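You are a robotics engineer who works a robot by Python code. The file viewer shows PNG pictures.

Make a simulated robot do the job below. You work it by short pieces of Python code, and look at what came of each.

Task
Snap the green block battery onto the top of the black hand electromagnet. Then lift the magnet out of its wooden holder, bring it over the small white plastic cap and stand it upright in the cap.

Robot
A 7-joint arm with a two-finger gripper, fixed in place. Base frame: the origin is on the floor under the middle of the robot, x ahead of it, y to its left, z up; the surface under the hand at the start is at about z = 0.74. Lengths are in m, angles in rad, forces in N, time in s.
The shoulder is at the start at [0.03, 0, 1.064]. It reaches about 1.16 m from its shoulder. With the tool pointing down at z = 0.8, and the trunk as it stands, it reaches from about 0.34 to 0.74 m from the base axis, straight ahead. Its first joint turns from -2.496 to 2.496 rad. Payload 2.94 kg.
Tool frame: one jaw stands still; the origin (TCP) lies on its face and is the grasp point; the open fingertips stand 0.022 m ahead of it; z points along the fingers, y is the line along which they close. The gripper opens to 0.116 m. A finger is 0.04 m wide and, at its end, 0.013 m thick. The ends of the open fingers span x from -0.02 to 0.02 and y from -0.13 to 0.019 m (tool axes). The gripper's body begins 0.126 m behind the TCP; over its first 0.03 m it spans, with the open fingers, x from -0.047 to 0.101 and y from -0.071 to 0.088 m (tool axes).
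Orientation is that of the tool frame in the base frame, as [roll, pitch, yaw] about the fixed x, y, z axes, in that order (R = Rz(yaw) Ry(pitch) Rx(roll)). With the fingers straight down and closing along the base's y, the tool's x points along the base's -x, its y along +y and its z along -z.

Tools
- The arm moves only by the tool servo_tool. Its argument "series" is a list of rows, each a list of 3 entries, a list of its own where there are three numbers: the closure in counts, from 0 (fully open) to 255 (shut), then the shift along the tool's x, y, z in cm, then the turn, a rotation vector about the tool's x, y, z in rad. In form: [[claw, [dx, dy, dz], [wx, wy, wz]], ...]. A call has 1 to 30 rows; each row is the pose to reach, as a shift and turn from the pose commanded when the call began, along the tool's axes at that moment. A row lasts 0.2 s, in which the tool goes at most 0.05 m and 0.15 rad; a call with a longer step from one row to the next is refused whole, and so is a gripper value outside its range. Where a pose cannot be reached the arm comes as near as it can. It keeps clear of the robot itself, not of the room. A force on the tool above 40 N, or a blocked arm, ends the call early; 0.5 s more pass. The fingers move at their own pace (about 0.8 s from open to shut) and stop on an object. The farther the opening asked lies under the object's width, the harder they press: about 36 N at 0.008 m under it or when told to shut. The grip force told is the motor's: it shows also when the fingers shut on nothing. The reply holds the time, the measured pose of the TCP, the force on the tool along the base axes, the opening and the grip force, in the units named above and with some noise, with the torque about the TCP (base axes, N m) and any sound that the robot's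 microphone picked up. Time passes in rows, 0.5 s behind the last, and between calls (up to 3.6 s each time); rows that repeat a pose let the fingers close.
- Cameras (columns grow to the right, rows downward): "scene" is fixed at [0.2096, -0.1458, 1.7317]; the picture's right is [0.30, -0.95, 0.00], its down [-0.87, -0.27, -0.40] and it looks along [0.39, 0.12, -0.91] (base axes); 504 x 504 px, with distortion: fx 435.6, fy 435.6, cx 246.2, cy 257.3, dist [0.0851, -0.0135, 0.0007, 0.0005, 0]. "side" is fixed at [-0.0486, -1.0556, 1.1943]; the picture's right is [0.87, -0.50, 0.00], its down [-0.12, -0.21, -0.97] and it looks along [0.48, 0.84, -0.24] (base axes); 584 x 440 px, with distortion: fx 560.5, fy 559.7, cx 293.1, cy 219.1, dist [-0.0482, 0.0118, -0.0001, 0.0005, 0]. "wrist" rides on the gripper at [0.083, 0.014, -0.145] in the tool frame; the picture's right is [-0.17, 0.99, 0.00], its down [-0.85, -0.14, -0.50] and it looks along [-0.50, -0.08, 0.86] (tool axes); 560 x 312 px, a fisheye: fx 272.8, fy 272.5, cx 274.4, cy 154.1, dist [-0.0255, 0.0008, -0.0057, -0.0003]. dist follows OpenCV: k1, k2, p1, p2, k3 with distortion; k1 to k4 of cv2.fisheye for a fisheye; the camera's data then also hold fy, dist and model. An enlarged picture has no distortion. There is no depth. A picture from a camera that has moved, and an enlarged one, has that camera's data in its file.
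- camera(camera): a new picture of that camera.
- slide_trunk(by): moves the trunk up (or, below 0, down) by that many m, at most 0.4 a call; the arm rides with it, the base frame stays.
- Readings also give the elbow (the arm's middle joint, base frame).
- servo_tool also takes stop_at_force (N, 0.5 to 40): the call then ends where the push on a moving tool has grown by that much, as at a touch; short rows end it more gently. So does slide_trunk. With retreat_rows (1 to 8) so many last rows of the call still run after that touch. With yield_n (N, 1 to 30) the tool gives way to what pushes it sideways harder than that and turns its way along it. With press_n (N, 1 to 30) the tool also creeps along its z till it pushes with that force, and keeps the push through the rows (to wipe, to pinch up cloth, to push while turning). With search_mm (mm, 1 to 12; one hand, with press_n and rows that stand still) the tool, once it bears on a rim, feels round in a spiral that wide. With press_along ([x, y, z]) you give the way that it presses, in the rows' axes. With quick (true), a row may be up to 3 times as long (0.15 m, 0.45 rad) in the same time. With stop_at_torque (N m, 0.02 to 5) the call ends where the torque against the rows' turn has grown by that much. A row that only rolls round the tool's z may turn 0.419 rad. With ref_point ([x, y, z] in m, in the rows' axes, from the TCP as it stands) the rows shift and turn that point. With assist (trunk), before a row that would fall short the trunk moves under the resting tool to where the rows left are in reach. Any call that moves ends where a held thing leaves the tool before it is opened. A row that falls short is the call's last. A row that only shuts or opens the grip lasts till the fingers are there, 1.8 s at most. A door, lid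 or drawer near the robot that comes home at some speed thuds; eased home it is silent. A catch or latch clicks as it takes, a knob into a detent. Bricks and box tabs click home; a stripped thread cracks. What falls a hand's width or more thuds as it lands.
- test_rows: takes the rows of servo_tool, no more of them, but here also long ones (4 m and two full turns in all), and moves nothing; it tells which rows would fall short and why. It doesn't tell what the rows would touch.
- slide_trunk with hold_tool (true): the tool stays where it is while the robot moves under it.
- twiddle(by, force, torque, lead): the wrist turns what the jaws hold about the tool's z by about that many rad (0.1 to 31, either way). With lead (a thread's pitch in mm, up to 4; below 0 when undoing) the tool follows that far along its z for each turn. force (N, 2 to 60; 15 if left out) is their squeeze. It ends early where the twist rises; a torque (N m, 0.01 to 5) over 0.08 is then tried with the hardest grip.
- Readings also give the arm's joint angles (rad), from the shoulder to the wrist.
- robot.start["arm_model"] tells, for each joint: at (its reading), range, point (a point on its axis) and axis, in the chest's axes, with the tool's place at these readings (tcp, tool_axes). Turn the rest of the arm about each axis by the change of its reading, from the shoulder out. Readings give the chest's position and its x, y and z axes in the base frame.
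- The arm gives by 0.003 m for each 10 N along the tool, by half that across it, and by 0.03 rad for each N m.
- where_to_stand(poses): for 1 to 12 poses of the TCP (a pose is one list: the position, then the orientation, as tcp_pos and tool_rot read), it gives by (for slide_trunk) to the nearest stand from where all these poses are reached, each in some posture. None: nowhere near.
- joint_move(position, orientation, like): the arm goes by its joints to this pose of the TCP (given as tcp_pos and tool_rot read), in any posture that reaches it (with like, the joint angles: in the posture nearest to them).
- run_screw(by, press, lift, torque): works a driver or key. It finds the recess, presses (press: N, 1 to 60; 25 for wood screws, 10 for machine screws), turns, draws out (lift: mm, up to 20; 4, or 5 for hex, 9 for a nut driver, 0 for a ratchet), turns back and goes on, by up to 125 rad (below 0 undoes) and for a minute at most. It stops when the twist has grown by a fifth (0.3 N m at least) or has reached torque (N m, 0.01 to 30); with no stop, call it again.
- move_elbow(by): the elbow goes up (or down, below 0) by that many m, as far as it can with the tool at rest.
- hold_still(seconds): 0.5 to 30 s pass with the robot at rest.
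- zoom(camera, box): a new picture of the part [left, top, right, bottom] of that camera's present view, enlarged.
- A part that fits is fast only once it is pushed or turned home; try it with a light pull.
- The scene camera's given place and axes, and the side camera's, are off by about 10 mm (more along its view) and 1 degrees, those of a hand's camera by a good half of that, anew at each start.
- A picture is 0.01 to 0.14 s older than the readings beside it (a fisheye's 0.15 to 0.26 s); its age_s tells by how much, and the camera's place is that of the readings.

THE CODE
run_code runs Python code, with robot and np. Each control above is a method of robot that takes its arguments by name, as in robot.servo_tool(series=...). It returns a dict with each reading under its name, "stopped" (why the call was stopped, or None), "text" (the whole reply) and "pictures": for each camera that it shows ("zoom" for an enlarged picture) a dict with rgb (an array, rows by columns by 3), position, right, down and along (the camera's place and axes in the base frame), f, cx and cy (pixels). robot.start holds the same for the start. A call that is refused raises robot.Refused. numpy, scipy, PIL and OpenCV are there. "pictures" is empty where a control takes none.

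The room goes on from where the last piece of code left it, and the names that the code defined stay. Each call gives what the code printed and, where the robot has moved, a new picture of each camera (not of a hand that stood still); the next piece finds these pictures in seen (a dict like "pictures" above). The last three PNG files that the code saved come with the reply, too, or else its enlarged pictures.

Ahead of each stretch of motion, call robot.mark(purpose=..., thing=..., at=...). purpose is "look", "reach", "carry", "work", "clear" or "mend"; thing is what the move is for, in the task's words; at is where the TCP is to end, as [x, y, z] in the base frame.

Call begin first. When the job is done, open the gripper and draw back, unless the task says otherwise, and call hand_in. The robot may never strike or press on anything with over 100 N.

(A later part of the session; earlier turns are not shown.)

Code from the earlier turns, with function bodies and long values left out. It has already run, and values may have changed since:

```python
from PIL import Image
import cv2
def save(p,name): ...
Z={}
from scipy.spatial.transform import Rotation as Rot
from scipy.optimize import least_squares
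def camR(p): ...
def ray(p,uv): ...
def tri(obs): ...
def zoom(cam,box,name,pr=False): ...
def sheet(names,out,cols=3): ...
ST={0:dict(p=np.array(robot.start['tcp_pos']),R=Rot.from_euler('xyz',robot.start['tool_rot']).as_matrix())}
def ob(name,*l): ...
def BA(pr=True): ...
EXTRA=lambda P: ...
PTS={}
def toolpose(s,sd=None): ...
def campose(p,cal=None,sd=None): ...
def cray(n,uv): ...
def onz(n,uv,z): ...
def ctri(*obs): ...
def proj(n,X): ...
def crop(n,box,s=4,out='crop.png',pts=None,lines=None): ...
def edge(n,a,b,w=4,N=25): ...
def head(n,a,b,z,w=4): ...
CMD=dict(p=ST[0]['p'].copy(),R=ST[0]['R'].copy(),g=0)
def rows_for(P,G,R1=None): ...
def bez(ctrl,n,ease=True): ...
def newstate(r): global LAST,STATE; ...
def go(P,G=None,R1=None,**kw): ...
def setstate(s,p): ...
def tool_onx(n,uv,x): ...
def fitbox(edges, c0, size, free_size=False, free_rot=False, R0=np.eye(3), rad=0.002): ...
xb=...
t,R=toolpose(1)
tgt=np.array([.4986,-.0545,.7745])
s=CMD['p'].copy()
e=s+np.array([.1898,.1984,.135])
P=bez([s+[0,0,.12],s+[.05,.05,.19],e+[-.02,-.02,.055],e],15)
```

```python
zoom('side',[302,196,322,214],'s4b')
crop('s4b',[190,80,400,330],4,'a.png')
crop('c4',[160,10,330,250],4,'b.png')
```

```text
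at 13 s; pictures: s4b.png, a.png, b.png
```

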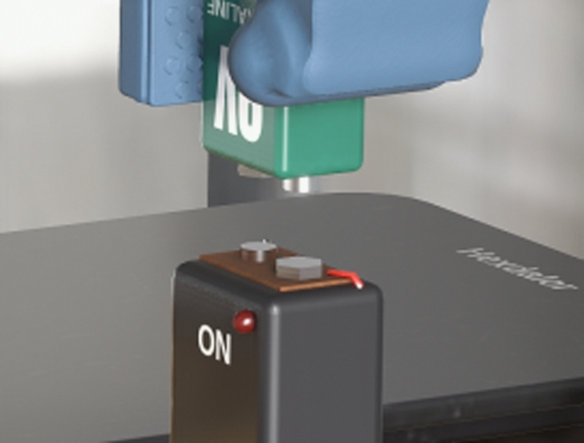

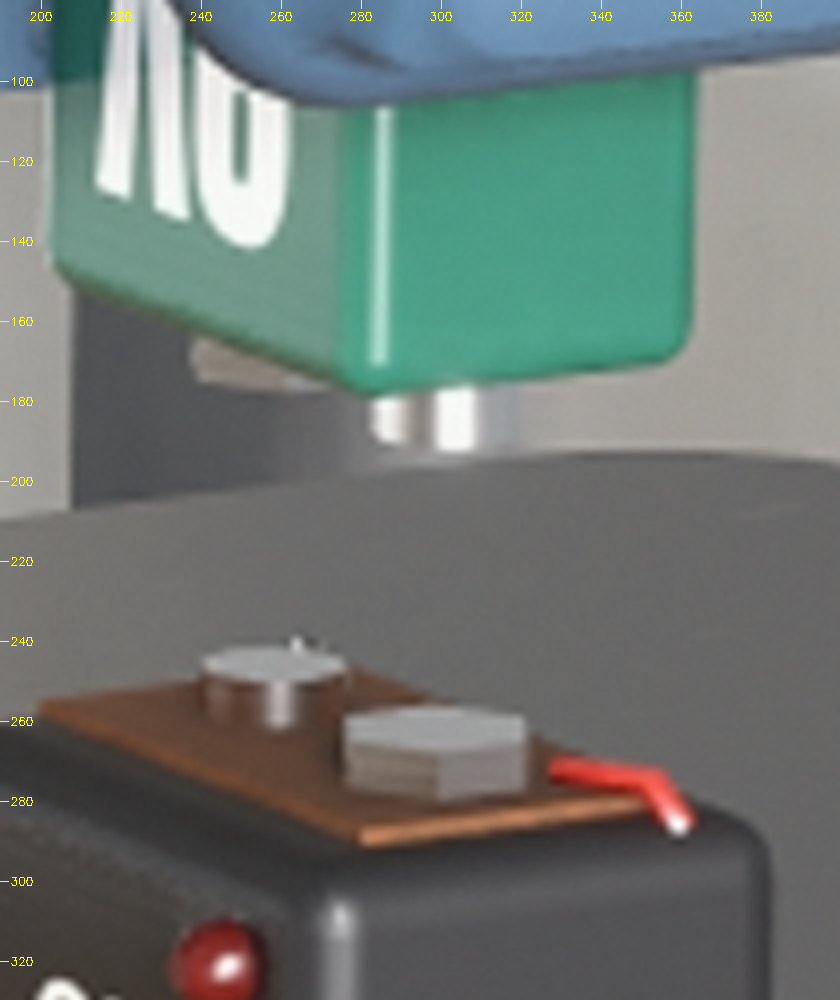

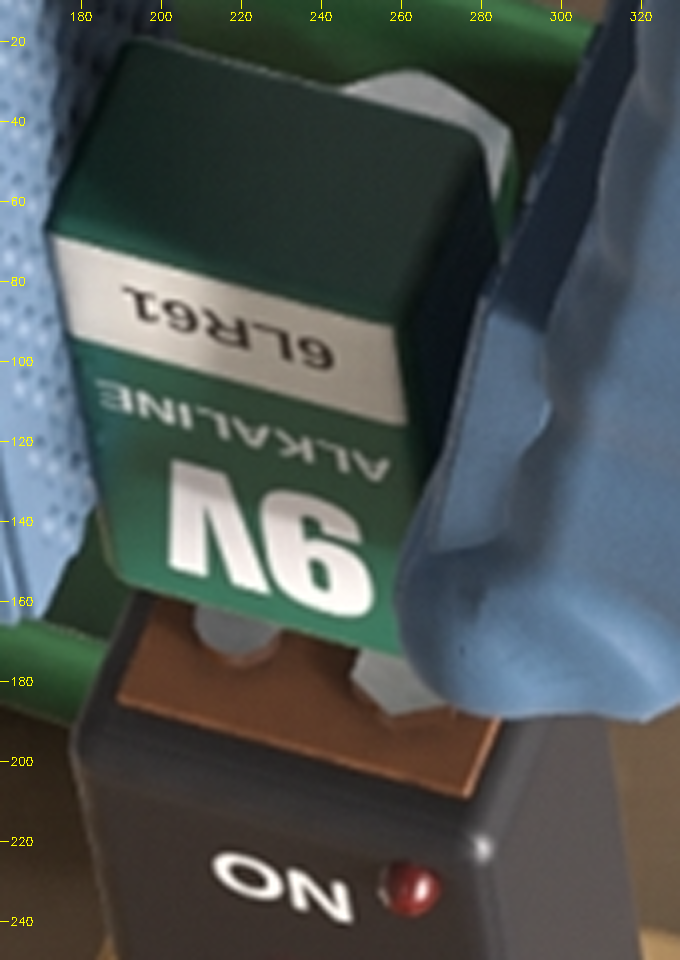

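```python
BS=xb[3:6]
x4=fitbox([('c4',(202,21),(240,30),1,(1,0,1)),('c4',(196,158),(255,171),1,(-1,0,-1)),('c4',(176,58),(189,26),0,(0,1,1)),
('s4b',(364,102),(363,158),2,(1,-1,0)),('s4b',(202.5,105),(202,142),2,(-1,1,0)),('s4b',(210,153),(272,176),1,(-1,0,-1)),('s4b',(325,174),(352,171),0,(0,-1,-1)),('s4',(238,87),(268,82),0,(0,1,1))],np.array([.6885,.13,.9]),BS)
xb2=fitbox([('c_bat',(228,191),(316,213),1,(1,0,1)),('c_bat',(199,244),(214,197),0,(0,1,1)),('c_bat',(204,311),(290,336),1,(-1,0,-1)),
('s_batbot',(380,20),(379,240),2,(1,-1,0)),('s_batbot',(192,30),(192,205),2,(-1,1,0)),('s_batbot',(335,261),(372,254),0,(0,-1,-1)),('s_bat',(250,150),(282,144),0,(0,1,1))],np.array([.4986,-.0692,.763]),BS)
def rect(n,c,x,W=.03,H=.05,s=1e-4):
    ys=c[1]+np.arange(W/2,-W/2,-s);zs=c[2]+np.arange(H/2,-H/2,-s)
    Y,Zz=np.meshgrid(ys,zs);uv=proj(n,np.c_[np.full(Y.size,c[0]+x),Y.ravel(),Zz.ravel()]).astype(np.float32)
    return cv2.remap(Z[n]['rgb'],uv[:,0].reshape(Y.shape),uv[:,1].reshape(Y.shape),cv2.INTER_CUBIC)
a=np.hstack([rect('s_bat',xb,-.00825),rect('c_bat',xb,-.00825),rect('w2',xb,-.00825)]);b=np.hstack([rect('s4',x4,-.00825),rect('c4',x4,-.00825),rect('w4',x4,-.00825)])
Image.fromarray(np.vstack([a,b])).save('a.png')
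head('w4',(165,458),(380,427),x4[2]+.009);head('w4',(215,277),(378,253),.8565)
head('c4',(178,70),(254,89),x4[2]+.02)
print(proj('s4b',[x4[:3]+[0,-.0064,-.0255],PTS['hex'],PTS['hex']+[0,0,.013]]))
```

```text
c [0.6876 0.1277 0.8974] size [0.0165 0.0262 0.0436] rot [ 0.  0. -0.]
[ 0.66  0.6   0.54  0.59  0.07 -0.09 -0.03 -0.02 -0.02  0.01 -0.29  0.4
  0.15  0.16  0.22  0.09]
c [ 0.4986 -0.0692  0.7643] size [0.0165 0.0262 0.0436] rot [0. 0. 0.]
[ 0.01  0.02 -0.17  0.08 -0.02 -0.2   0.24  0.05  0.22  0.34  0.06  0.06
  0.04  0.02]
w4 deg 89.73 [0.6819 0.1159 0.9064] [0.682  0.1388 0.9064] 0.03
w4 deg 89.92 [0.6838 0.1171 0.8565] [0.6838 0.1389 0.8565] 0.08
c4 deg -90.43 [0.6803 0.1383 0.9174] [0.6801 0.1172 0.9174] 0.04
[[302.64506606 190.69114113]
 [298.6018117  261.93443367]
 [299.49488667 184.54958547]]
at 13 s; pictures: a.png
```

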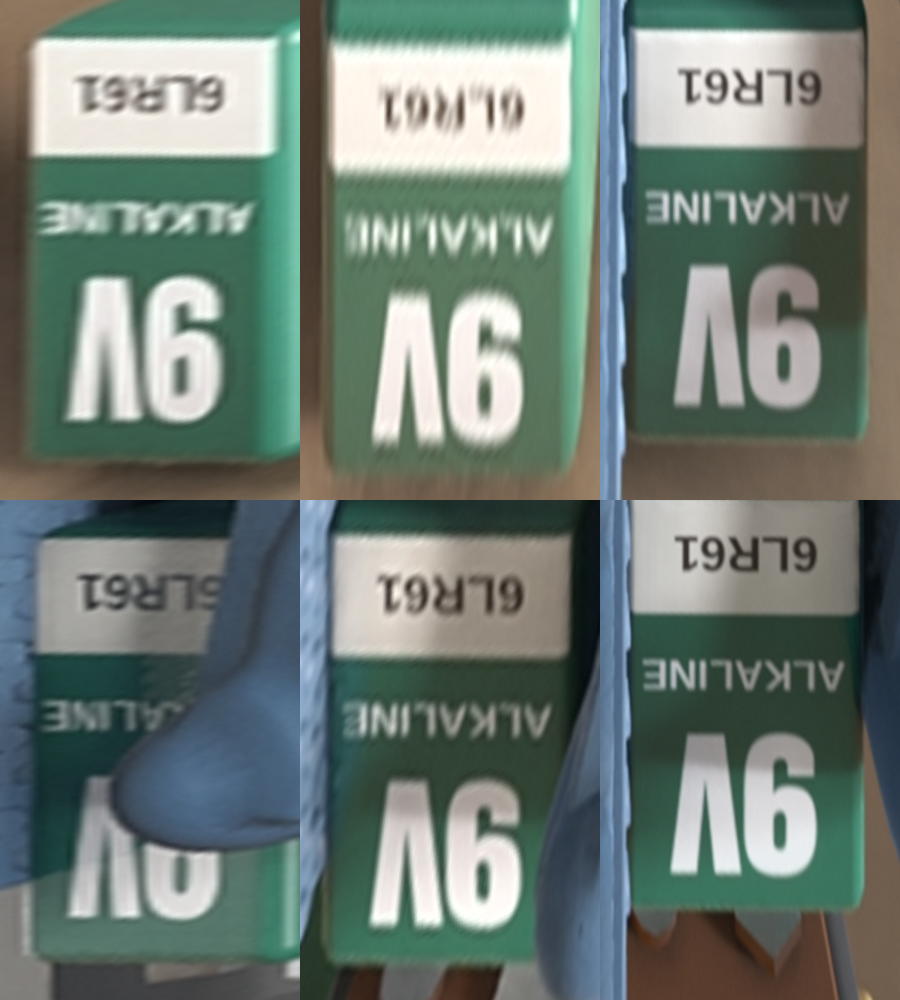

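```python
s=CMD['p'].copy();e=s+np.array([.0004,.0022,-.0095])
robot.mark(purpose='carry',thing='green block battery',at=[.6895,.1425,.8975])
r=go(bez([s+[.0004,.002,-.003],e],3),R1=Rot.from_rotvec([0,0,.004]).as_matrix()@CMD['R'])
zoom('side',[302,196,322,214],'s5b')
zoom('wrist',[215,80,305,170],'w5')
zoom('scene',[165,175,225,235],'c5')
setstate(5,Z['w5']);print(ST[5]['p'])
def track(n0,n1,box,sr=90):
    a=Z[n0]['rgb'][box[1]:box[3],box[0]:box[2]].astype(np.float32);B=Z[n1]['rgb'].astype(np.float32)
    m=cv2.matchTemplate(B,a,cv2.TM_CCOEFF_NORMED);_,v,_,(x,y)=cv2.minMaxLoc(m)
    sub=lambda l,c,r:.5*(l-r)/(l-2*c+r)
    d=np.array([x+sub(*m[y,x-1:x+2])-box[0],y+sub(*m[y-1:y+2,x])-box[1]]);return d,v
def shift3(X,l):
    D=[track(a,b,box) for a,b,box in l];print(D)
    f=lambda d:np.concatenate([proj(b,X+d)[0]-proj(a,X)[0]-dd[0] for (a,b,_),dd in zip(l,D)])
    s=least_squares(f,np.zeros(3),x_scale=1e-3);print('shift mm',(s.x*1000).round(2),s.fun.round(2));return s.x
d5=shift3(x4[:3],[('s4b','s5b',[207,40,355,140]),('c4','c5',[185,75,255,155])])
```

```text
state 5 cmd [0.6905 0.1443 0.8979]
time: 13.8
tcp_pos: [0.6893, 0.1434, 0.8991]
tool_rot: [-3.141, -0.004, -3.138]
ft_force: [0.0, 0.5, -0.1]
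ft_torque: [-0.03, -0.01, 0.0]
width: 0.025
grasp_force: 34.5
joint angles: [0.037, 0.422, -0.182, 0.15, 0.11, 0.419, 0.272]
elbow: [0.4923, 0.0862, 1.3127]
joints allow a turn about the tool's z of: [2.793, -3.316]
trunk travel left (down, up): [-0.242, 0.248]
chest position: [0.0026, 0.0006, 1.1462]
chest axes: [[1.0, 0.0, -0.0024], [0.0, 1.0, -0.0005], [0.0024, 0.0005, 1.0]]
[0.68835727 0.14435456 0.89905104]
[(array([-8.383713, 46.1099  ], dtype=float32), 0.9882983565330505), (array([-5.646179, 13.748138], dtype=float32), 0.9859538078308105)]
shift mm [ 0.09  2.57 -8.18] [ 0.08 -0.03 -0.1   0.11]
at 14 s; pictures: scene, wrist, side, s5b.png, w5.png, c5.png
```

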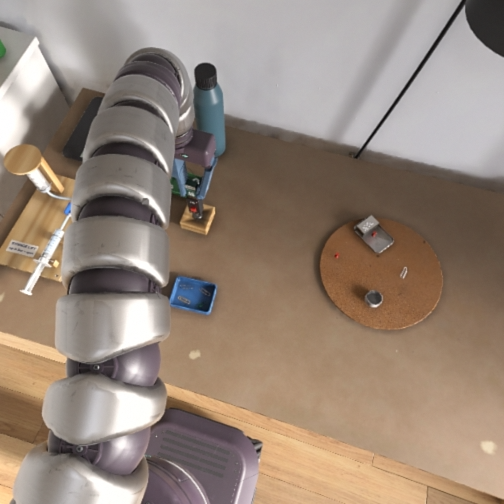

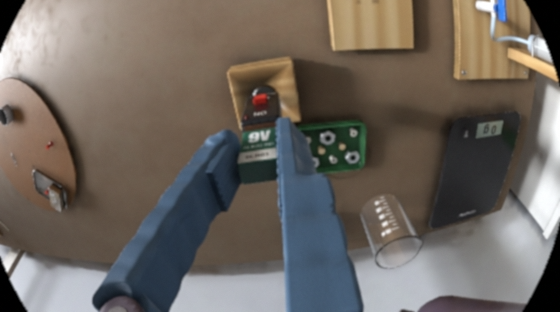

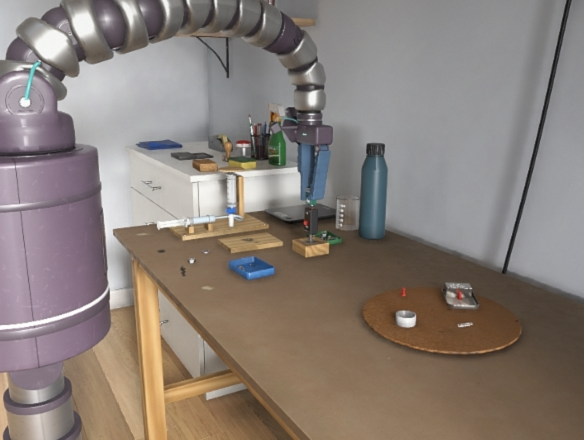

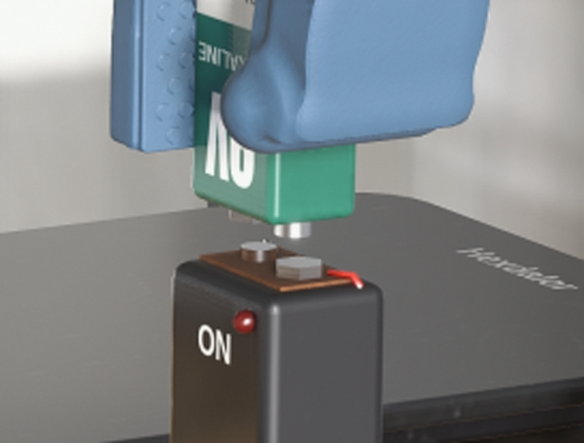

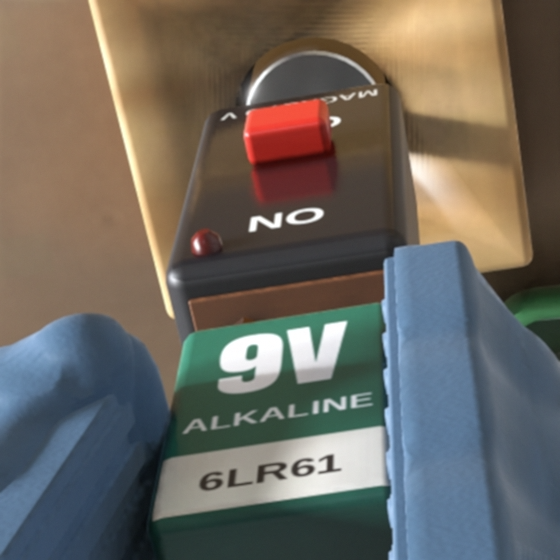

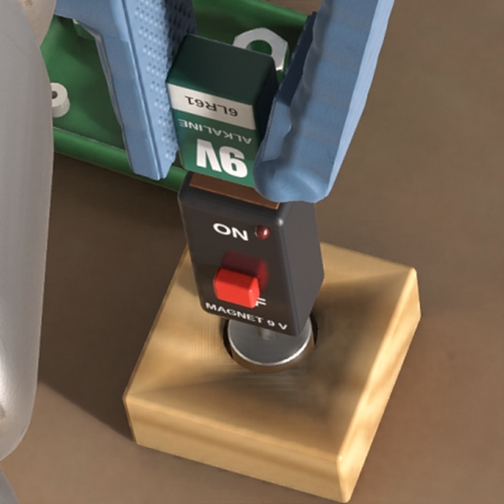

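```python
s=CMD['p'].copy()+[.0007,-.0004,0]
robot.mark(purpose='work',thing='green block battery',at=[.6895,.1432,.892])
P=[s+[0,0,-.0012*k] for k in range(1,13)]
r=go(P,stop_at_force=22)
zoom('side',[302,196,322,214],'s6b')
zoom('wrist',[215,80,305,170],'w6')
zoom('scene',[165,175,225,235],'c6')
setstate(6,Z['w6']);print(ST[6]['p'])
d6=shift3(x4[:3],[('s4b','s6b',[207,40,355,140]),('c4','c6',[185,75,255,155])])
m6=shift3(PTS['hex'],[('s4b','s6b',[185,310,375,400]),('c4','c6',[200,215,290,300])])
```

```text
state 6 cmd [0.6925 0.1439 0.8941]
time: 17.0
tcp_pos: [0.6925, 0.1439, 0.8941]
tool_rot: [3.14, 0.0, -3.139]
ft_force: [0.5, -1.2, 2.6]
ft_torque: [-0.05, -0.15, 0.01]
width: 0.025
grasp_force: 34.6
joint angles: [0.038, 0.428, -0.182, 0.147, 0.105, 0.417, 0.276]
elbow: [0.493, 0.0864, 1.3082]
joints allow a turn about the tool's z of: [2.793, -3.316]
trunk travel left (down, up): [-0.242, 0.248]
chest position: [0.0025, 0.0005, 1.1461]
chest axes: [[1.0, -0.0001, -0.0023], [0.0001, 1.0, -0.0005], [0.0023, 0.0005, 1.0]]
heard: snap
stopped in row 12: the force on the tool changed by as much as was asked; the commanded pose now lies on the row's line, as far along as the tool got
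[0.69132837 0.14324531 0.89395401]
[(array([ 7.726944, 71.83522 ], dtype=float32), 0.9829668998718262), (array([-0.04718018, 13.639854  ], dtype=float32), 0.9739283919334412)]
shift mm [  3.25   2.6  -12.83] [ 0.04 -0.01 -0.04  0.05]
[(array([ 9.902466 , -2.5308533], dtype=float32), 0.9853566288948059), (array([-0.0168457, -7.8251038], dtype=float32), 0.9956215620040894)]
shift mm [ 2.43  0.87 -0.04] [-0.05  0.02  0.06 -0.07]
at 17 s; pictures: scene, wrist, side, s6b.png, w6.png, c6.png
```

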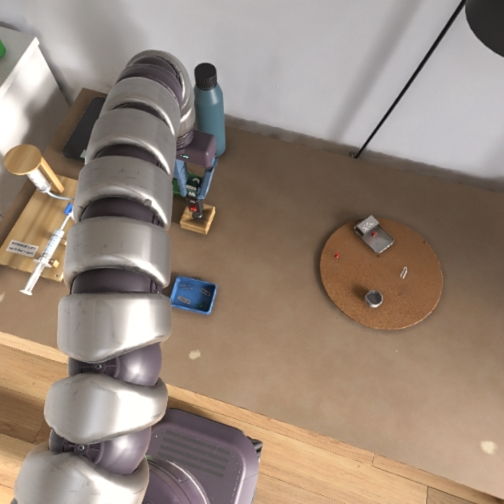

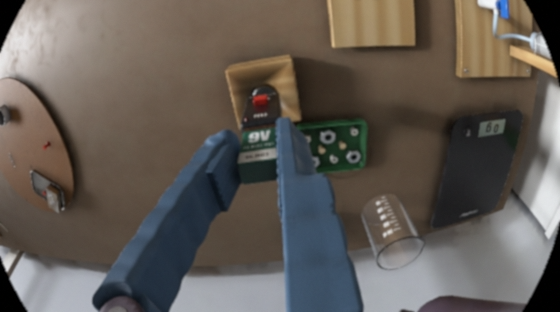

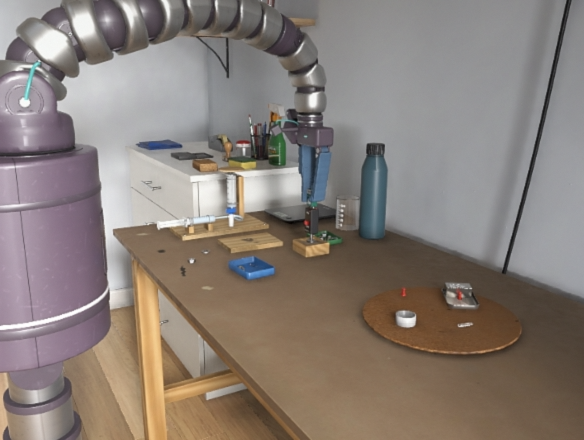

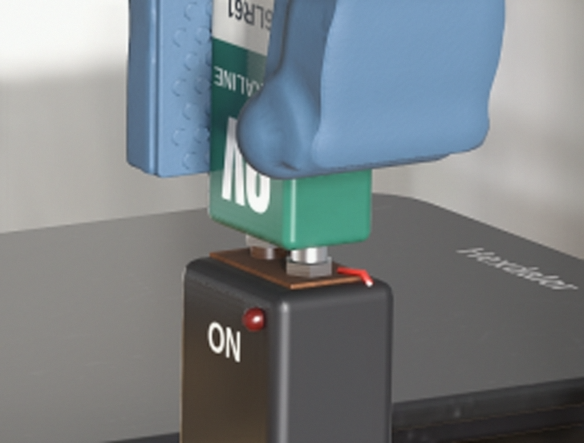

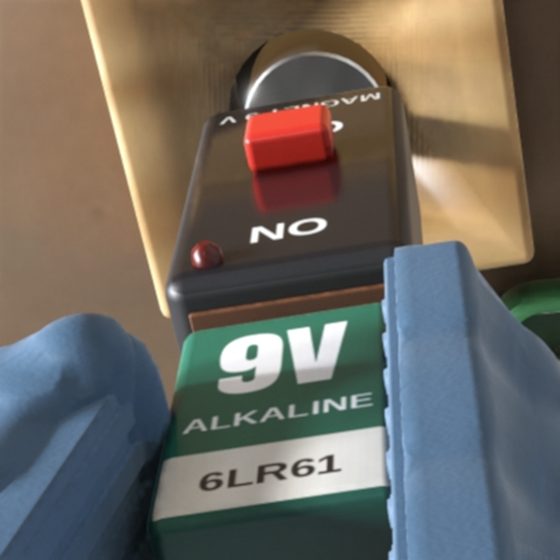

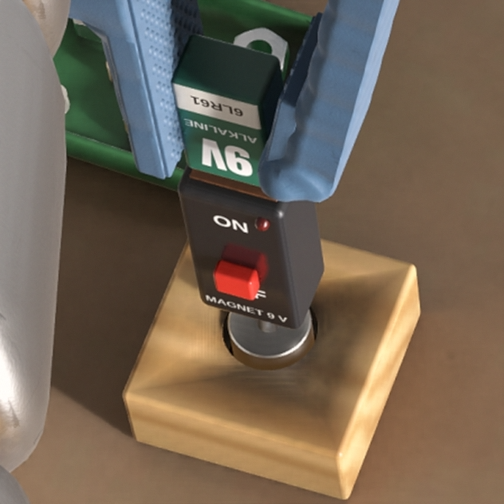

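```python
CMD['p']=np.array([.6912,.1439,.8935])
s=CMD['p'].copy()
robot.mark(purpose='work',thing='green block battery',at=[.6905,.1435,.898])
r=go([s+[-.0004,-.0002,.002],s+[-.0007,-.0004,.0045]])
zoom('side',[302,196,322,214],'s7b')
zoom('side',[275,180,355,270],'s7')
zoom('scene',[165,175,225,235],'c7')
d7=shift3(x4[:3],[('s6b','s7b',[215,110,360,215]),('c6','c7',[185,90,255,165])])
m7=shift3(PTS['hex'],[('s6b','s7b',[195,310,385,400]),('c6','c7',[200,208,290,295])])
```

```text
state 7 cmd [0.6905 0.1435 0.898 ]
time: 17.7
tcp_pos: [0.6907, 0.1427, 0.8973]
tool_rot: [-3.139, -0.002, -3.14]
ft_force: [0.0, 0.5, -2.2]
ft_torque: [-0.01, -0.03, 0.04]
width: 0.025
grasp_force: 34.6
joint angles: [0.037, 0.424, -0.182, 0.148, 0.108, 0.419, 0.276]
elbow: [0.4912, 0.0879, 1.3086]
joints allow a turn about the tool's z of: [2.793, -3.316]
trunk travel left (down, up): [-0.242, 0.248]
chest position: [0.0026, 0.0006, 1.1462]
chest axes: [[1.0, 0.0, -0.0025], [0.0, 1.0, -0.0005], [0.0025, 0.0005, 1.0]]
[(array([ -9.235718, -10.921234], dtype=float32), 0.9898725748062134), (array([-2.6802216,  0.8950882], dtype=float32), 0.9890491366386414)]
shift mm [-1.75 -0.01  2.01] [ 0.24 -0.09 -0.28  0.31]
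[(array([-10.06958 , -10.398895], dtype=float32), 0.9861441850662231), (array([-2.5854034,  2.025177 ], dtype=float32), 0.9791439771652222)]
shift mm [-2.01 -0.12  2.01] [ 0.13 -0.05 -0.16  0.18]
at 18 s; pictures: scene, wrist, side, s7b.png, s7.png, c7.png
```

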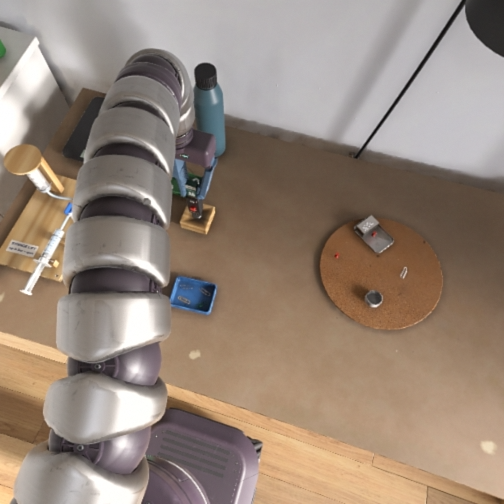

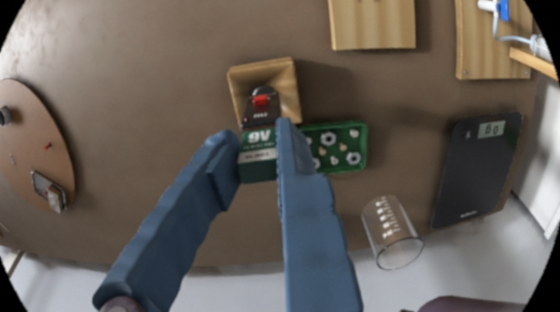

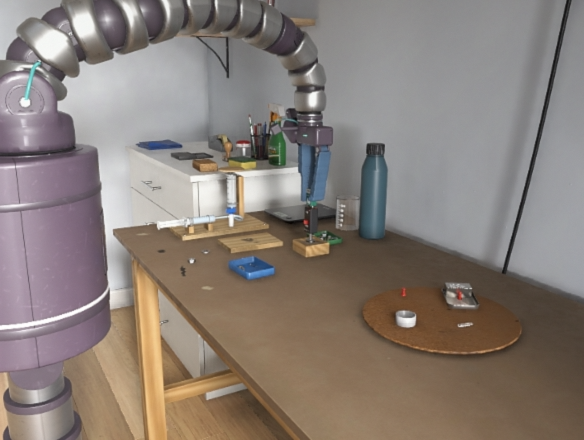

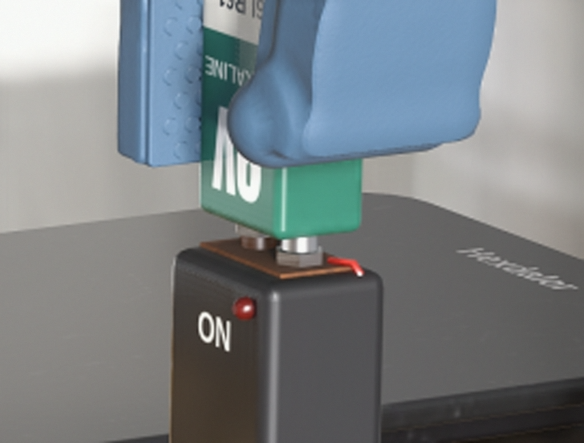

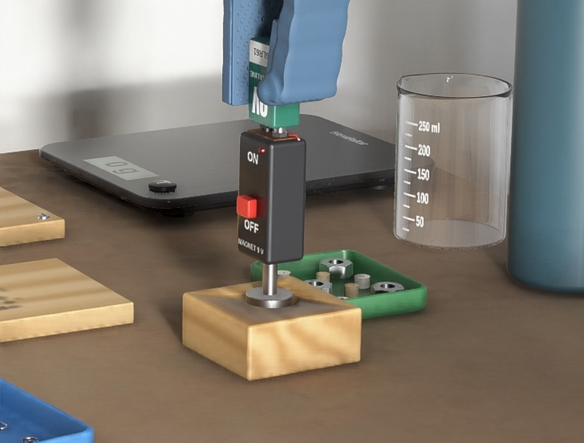

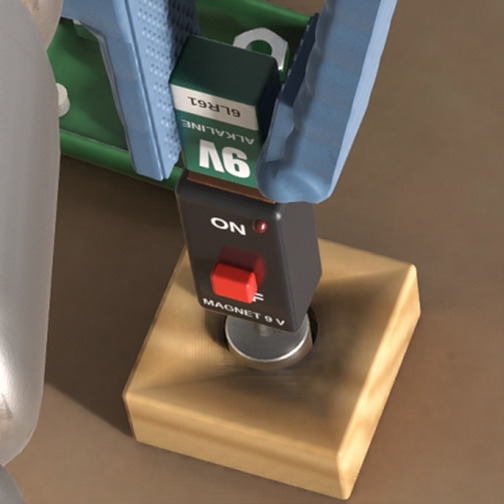

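```python
xm=fitbox([('c_mag',(182,54),(270,77),1,(1,0,1)),('c_mag',(149,110),(168,62),0,(0,1,1)),('c_mag',(148,135),(167,230),2,(-1,1,0)),('c_mag',(285,95),(300,195),2,(1,-1,0)),('c_mag',(180,246),(265,268),1,(-1,0,-1)),
('s_mag',(233.5,110),(232.5,165),2,(-1,1,0)),('s_mag',(307.5,115),(305.5,230),2,(1,-1,0)),('s_mag',(278,244),(300,241),0,(0,-1,-1))],np.array([.6885,.13,.822]),np.array([.022,.030,.065]),True,rad=.003)
s=CMD['p'].copy()
robot.mark(purpose='clear',thing='green block battery',at=[.690,.1485,.894])
a=s+[0,0,-.0035]
r=go([s+[0,0,-.002],a,a,a+[0,.002,0],a+[0,.0052,0]],[255,255,190,170,160])
zoom('side',[275,180,355,270],'s8')
zoom('wrist',[215,80,305,170],'w8')
zoom('scene',[165,175,225,235],'c8')
```

```text
c [0.6883 0.1302 0.8234] size [0.0241 0.0314 0.0652] rot [ 0.  0. -0.]
[ 0.14 -0.02 -0.01 -0.18  0.28  0.18  0.15 -0.    0.07  0.04 -0.23 -0.14
  0.06 -0.25 -0.05 -0.  ]
state 8 cmd [0.6905 0.1487 0.8945]
time: 19.4
tcp_pos: [0.6898, 0.1478, 0.8948]
tool_rot: [-3.139, 0.0, -3.14]
ft_force: [1.0, 0.0, -1.5]
ft_torque: [-0.05, -0.03, 0.01]
width: 0.0432
grasp_force: 0.0
joint angles: [0.033, 0.426, -0.183, 0.147, 0.106, 0.417, 0.284]
elbow: [0.4908, 0.0919, 1.3081]
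joints allow a turn about the tool's z of: [2.793, -3.316]
trunk travel left (down, up): [-0.242, 0.248]
chest position: [0.0026, 0.0005, 1.1462]
chest axes: [[1.0, 0.0, -0.0024], [0.0, 1.0, -0.0005], [0.0024, 0.0005, 1.0]]
at 19 s; pictures: scene, wrist, side, s8.png, w8.png, c8.png
```

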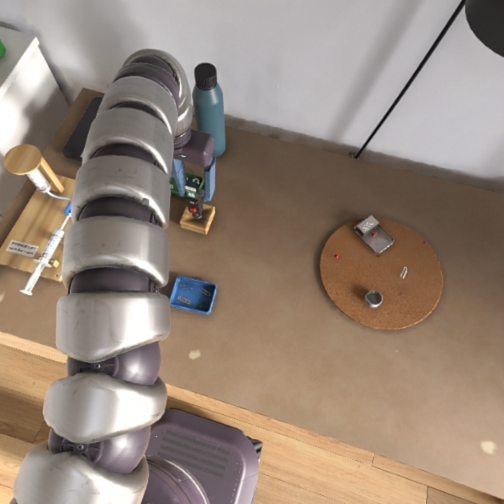

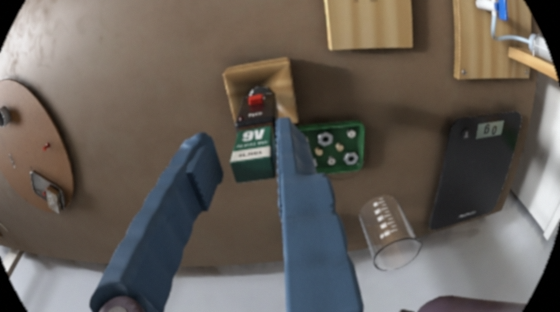

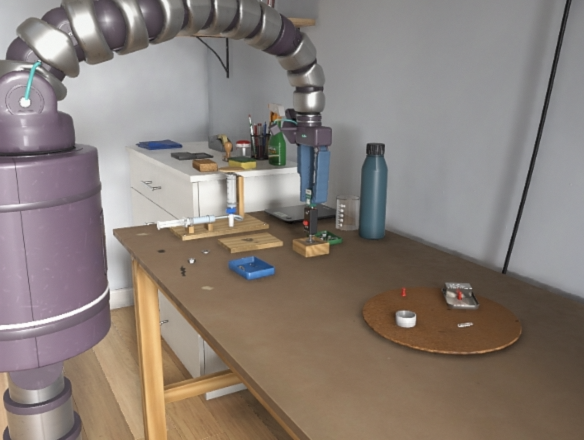

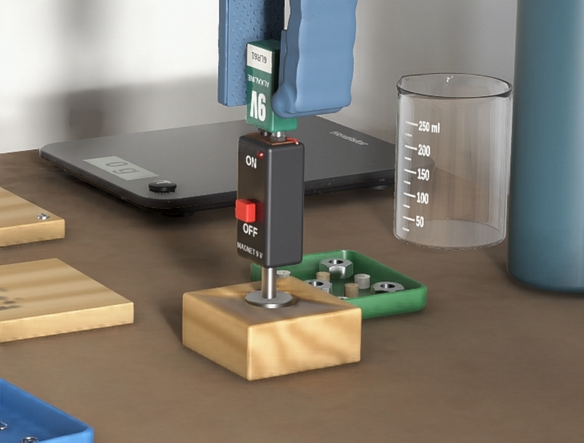

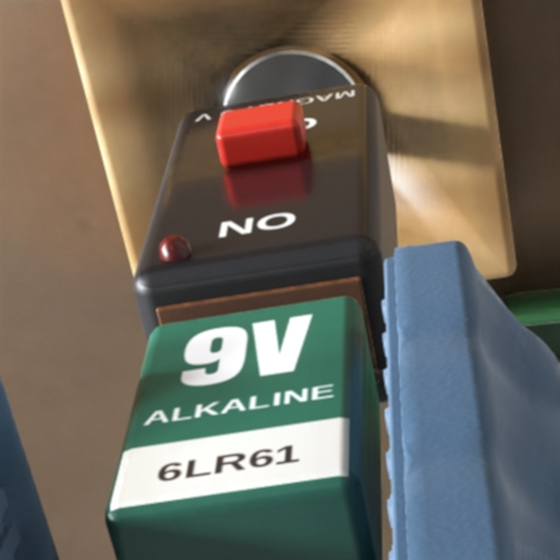

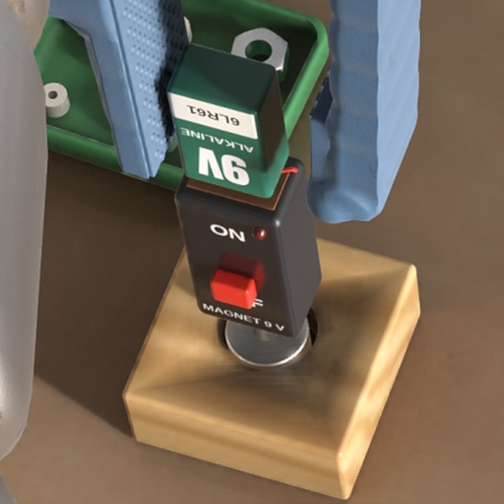

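```python
setstate(8,Z['w8'])
m8=shift3(PTS['hex']-[0,0,.03],[('s7','s8',[243,150,300,250]),('c7','c8',[200,212,290,295])]);print(xm[:3]+m6+m7+m8,ST[8]['p'])
s=CMD['p'].copy()
robot.mark(purpose='reach',thing='black hand electromagnet',at=[.6885,.1475,.838])
e=s+[-.001,.001,-.0565]
P=list(bez([s+[0,.0025,-.008],e+[0,.0008,.02],e],7))
r=go(P,[158]*7)
zoom('side',[275,180,355,270],'s9')
zoom('wrist',[195,80,325,210],'w9')
zoom('scene',[165,175,225,235],'c9')
setstate(9,Z['w9']);print(ST[9]['p'])
```

```text
[(array([-1.2741852,  3.9540253], dtype=float32), 0.9526223540306091), (array([-0.43569946,  6.872406  ], dtype=float32), 0.9746940732002258)]
shift mm [-1.02 -0.08 -2.05] [-0.37  0.13  0.14 -0.16]
[0.6876961  0.13086605 0.82335483] [0.68958764 0.14905606 0.89530613]
state 9 cmd [0.6895 0.1497 0.838 ]
time: 21.0
tcp_pos: [0.6888, 0.1485, 0.8382]
tool_rot: [-3.139, -0.002, -3.14]
ft_force: [0.1, -0.1, 0.9]
ft_torque: [0.01, -0.04, -0.01]
width: 0.0432
grasp_force: 0.1
joint angles: [0.038, 0.461, -0.188, 0.145, 0.073, 0.389, 0.3]
elbow: [0.5016, 0.0924, 1.2657]
joints allow a turn about the tool's z of: [2.967, -3.316]
trunk travel left (down, up): [-0.242, 0.248]
chest position: [0.0027, 0.0006, 1.1462]
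chest axes: [[1.0, 0.0, -0.0026], [0.0, 1.0, -0.0005], [0.0026, 0.0005, 1.0]]
[0.6880629  0.14934156 0.83796942]
at 21 s; pictures: scene, wrist, side, s9.png, w9.png, c9.png
```

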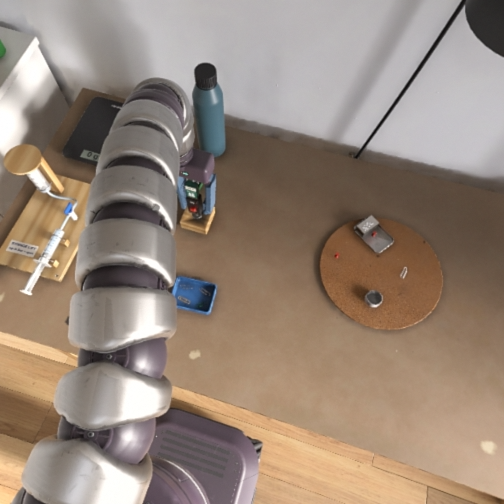

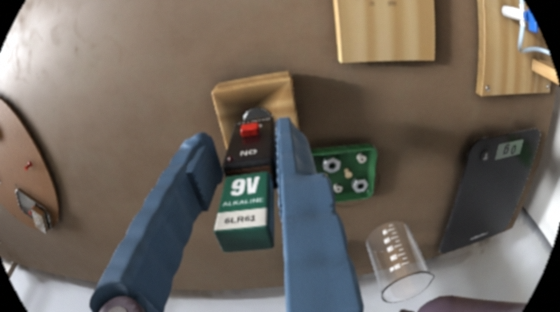

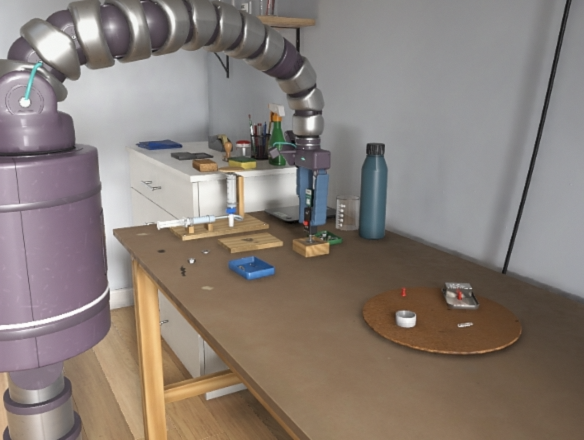

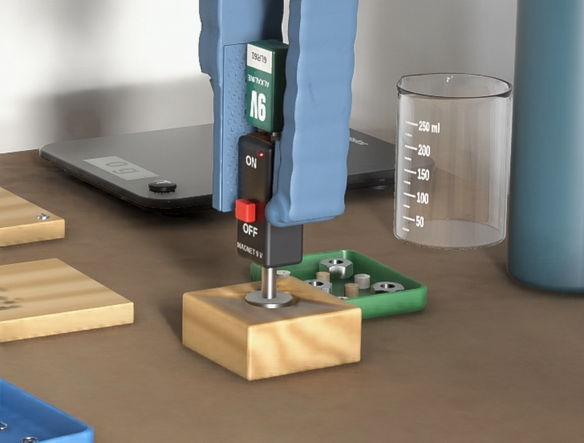

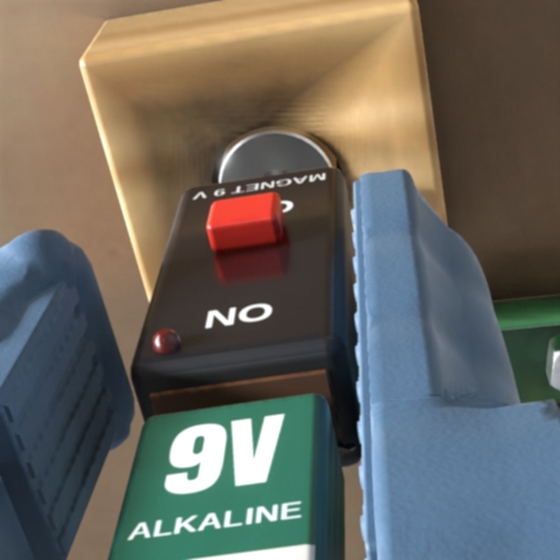

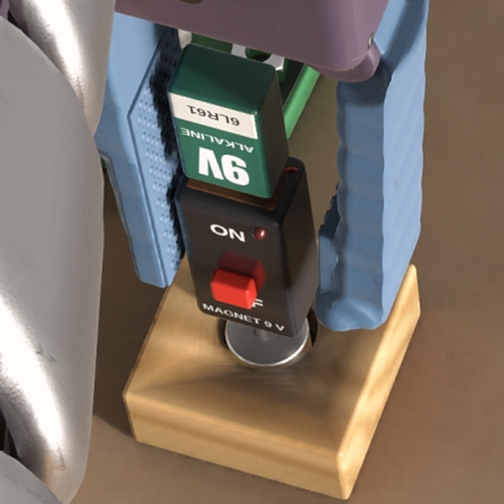

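```python
s=CMD['p'].copy();e=s+[-.0003,-.0034,0]
robot.mark(purpose='reach',thing='black hand electromagnet',at=[.688,.146,.838])
r=go([s+[0,-.002,0],e,e,e,e],[166,178,190,215,255])
zoom('side',[275,180,355,270],'s10');zoom('wrist',[195,80,325,210],'w10');zoom('scene',[165,175,225,235],'c10');setstate(10,Z['w10'])
m10=shift3(xm[:3]+[0,0,.05],[('s9','s10',[248,45,272,125]),('c9','c10',[185,95,255,180])])
if .027<r['width']<.034 and r['grasp_force']>25:
    robot.mark(purpose='carry',thing='black hand electromagnet',at=[.6885,.146,.888])
    r=go(bez([e+[.0005,0,.05]],6))
    zoom('side',[275,180,355,270],'s11');zoom('wrist',[195,80,325,210],'w11');zoom('scene',[165,175,225,235],'c11');setstate(11,Z['w11'])
```

```text
state 10 cmd [0.6892 0.1463 0.838 ]
time: 22.6
tcp_pos: [0.688, 0.1454, 0.8373]
tool_rot: [-3.141, 0.004, -3.139]
ft_force: [0.1, 0.2, -1.2]
mean force: [0.13, 0.11, 0.0]
ft_torque: [0.02, -0.04, -0.03]
width: 0.0309
grasp_force: 34.6
joint angles: [0.042, 0.456, -0.188, 0.154, 0.08, 0.38, 0.293]
elbow: [0.5028, 0.0901, 1.2657]
joints allow a turn about the tool's z of: [2.967, -3.316]
trunk travel left (down, up): [-0.242, 0.248]
chest position: [0.0027, 0.0006, 1.1462]
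chest axes: [[1.0, 0.0, -0.0025], [0.0, 1.0, -0.0005], [0.0025, 0.0005, 1.0]]
[(array([0.02955627, 0.22001648], dtype=float32), 0.9785555601119995), (array([2.225998 , 1.6942978], dtype=float32), 0.9837155342102051)]
shift mm [-0.4  -0.8   0.11] [ 0.11 -0.04 -0.04  0.05]
state 11 cmd [0.6897 0.1463 0.888 ]
time: 24.2
tcp_pos: [0.6874, 0.1463, 0.8895]
tool_rot: [-3.139, -0.002, -3.141]
ft_force: [-0.5, -0.3, -1.5]
ft_torque: [-0.01, -0.01, 0.04]
width: 0.0309
grasp_force: 34.4
joint angles: [0.038, 0.429, -0.187, 0.15, 0.108, 0.414, 0.284]
elbow: [0.4927, 0.0913, 1.3069]
joints allow a turn about the tool's z of: [2.793, -3.316]
trunk travel left (down, up): [-0.242, 0.248]
chest position: [0.0026, 0.0006, 1.1462]
chest axes: [[1.0, 0.0, -0.0025], [0.0, 1.0, -0.0005], [0.0025, 0.0005, 1.0]]
at 24 s; pictures: scene, wrist, side, s11.png, w11.png, c11.png
```

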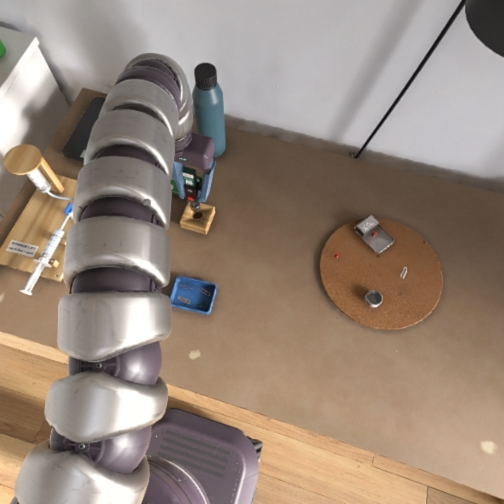

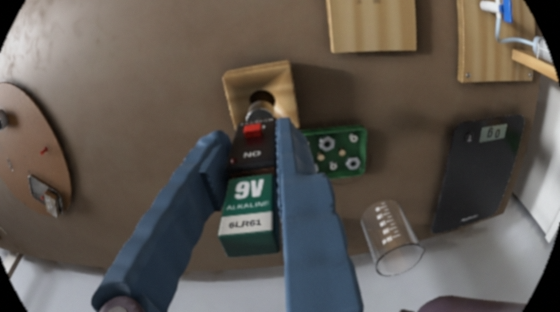

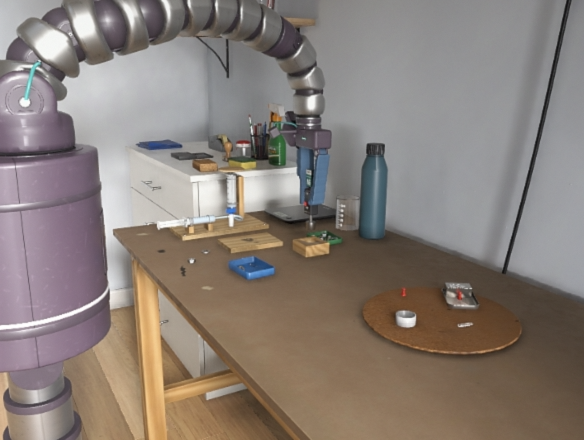

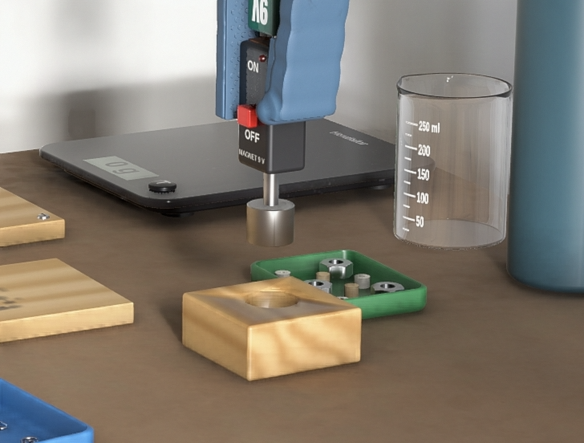

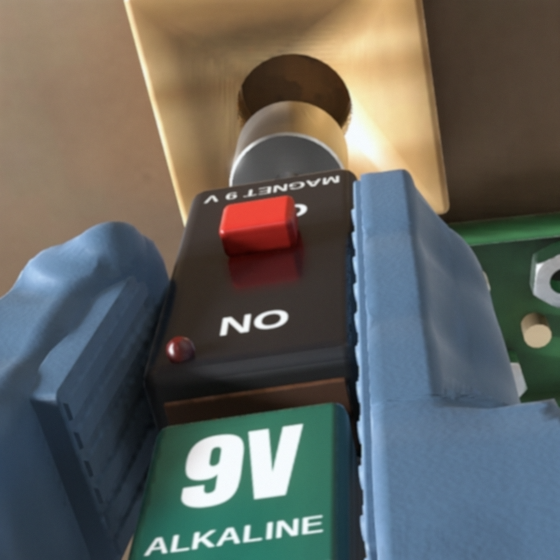

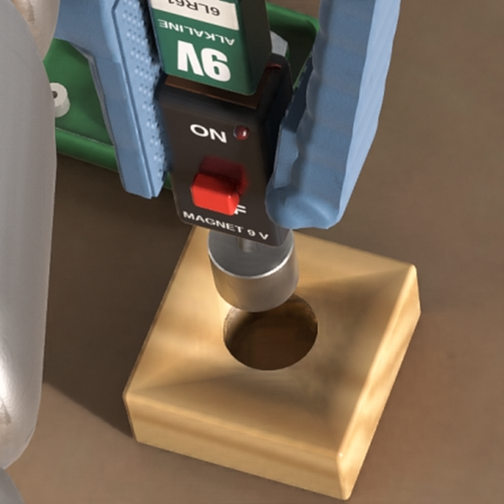

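```python
def circ(c,r,a0=0,a1=360,N=60):
    a=np.radians(np.linspace(a0,a1,N));return np.array(c)+r*np.c_[np.cos(a),np.sin(a),0*a]
def cl(n,c,r):
    q=proj(n,circ(c,r));return list(zip(q[:-1:2],q[1::2]))
zoom('scene',[358,283,390,315],'c_cap2')
C=PTS['cap']
crop('c_cap2',[130,130,380,380],4,'a.png',lines=cl('c_cap2',C,.019)+cl('c_cap2',C,.0172)+cl('c_cap2',C-[0,0,.018],.0172))
Z['c_cap3']=dict(Z['c_cap2']);Z['c_cap3']['rgb']=np.clip(Z['c_cap2']['rgb']*2.,0,255).astype(np.uint8)
crop('c_cap3',[130,130,380,380],4,'b.png')
pole=np.array([.688,.130,.8195])
crop('s11',[225,150,320,265],8,'c.png',lines=cl('s11',pole,.0125)+cl('s11',pole-[0,0,.02],.0125))
print(ctri(('s11',(270.5,204.5)),('c11',(251,238))),ST[11]['p'])
```

```text
(array([0.6886, 0.1312, 0.821 ]), [0.3, 0.3]) [0.68821719 0.14674844 0.88819138]
at 24 s; pictures: a.png, b.png, c.png
```

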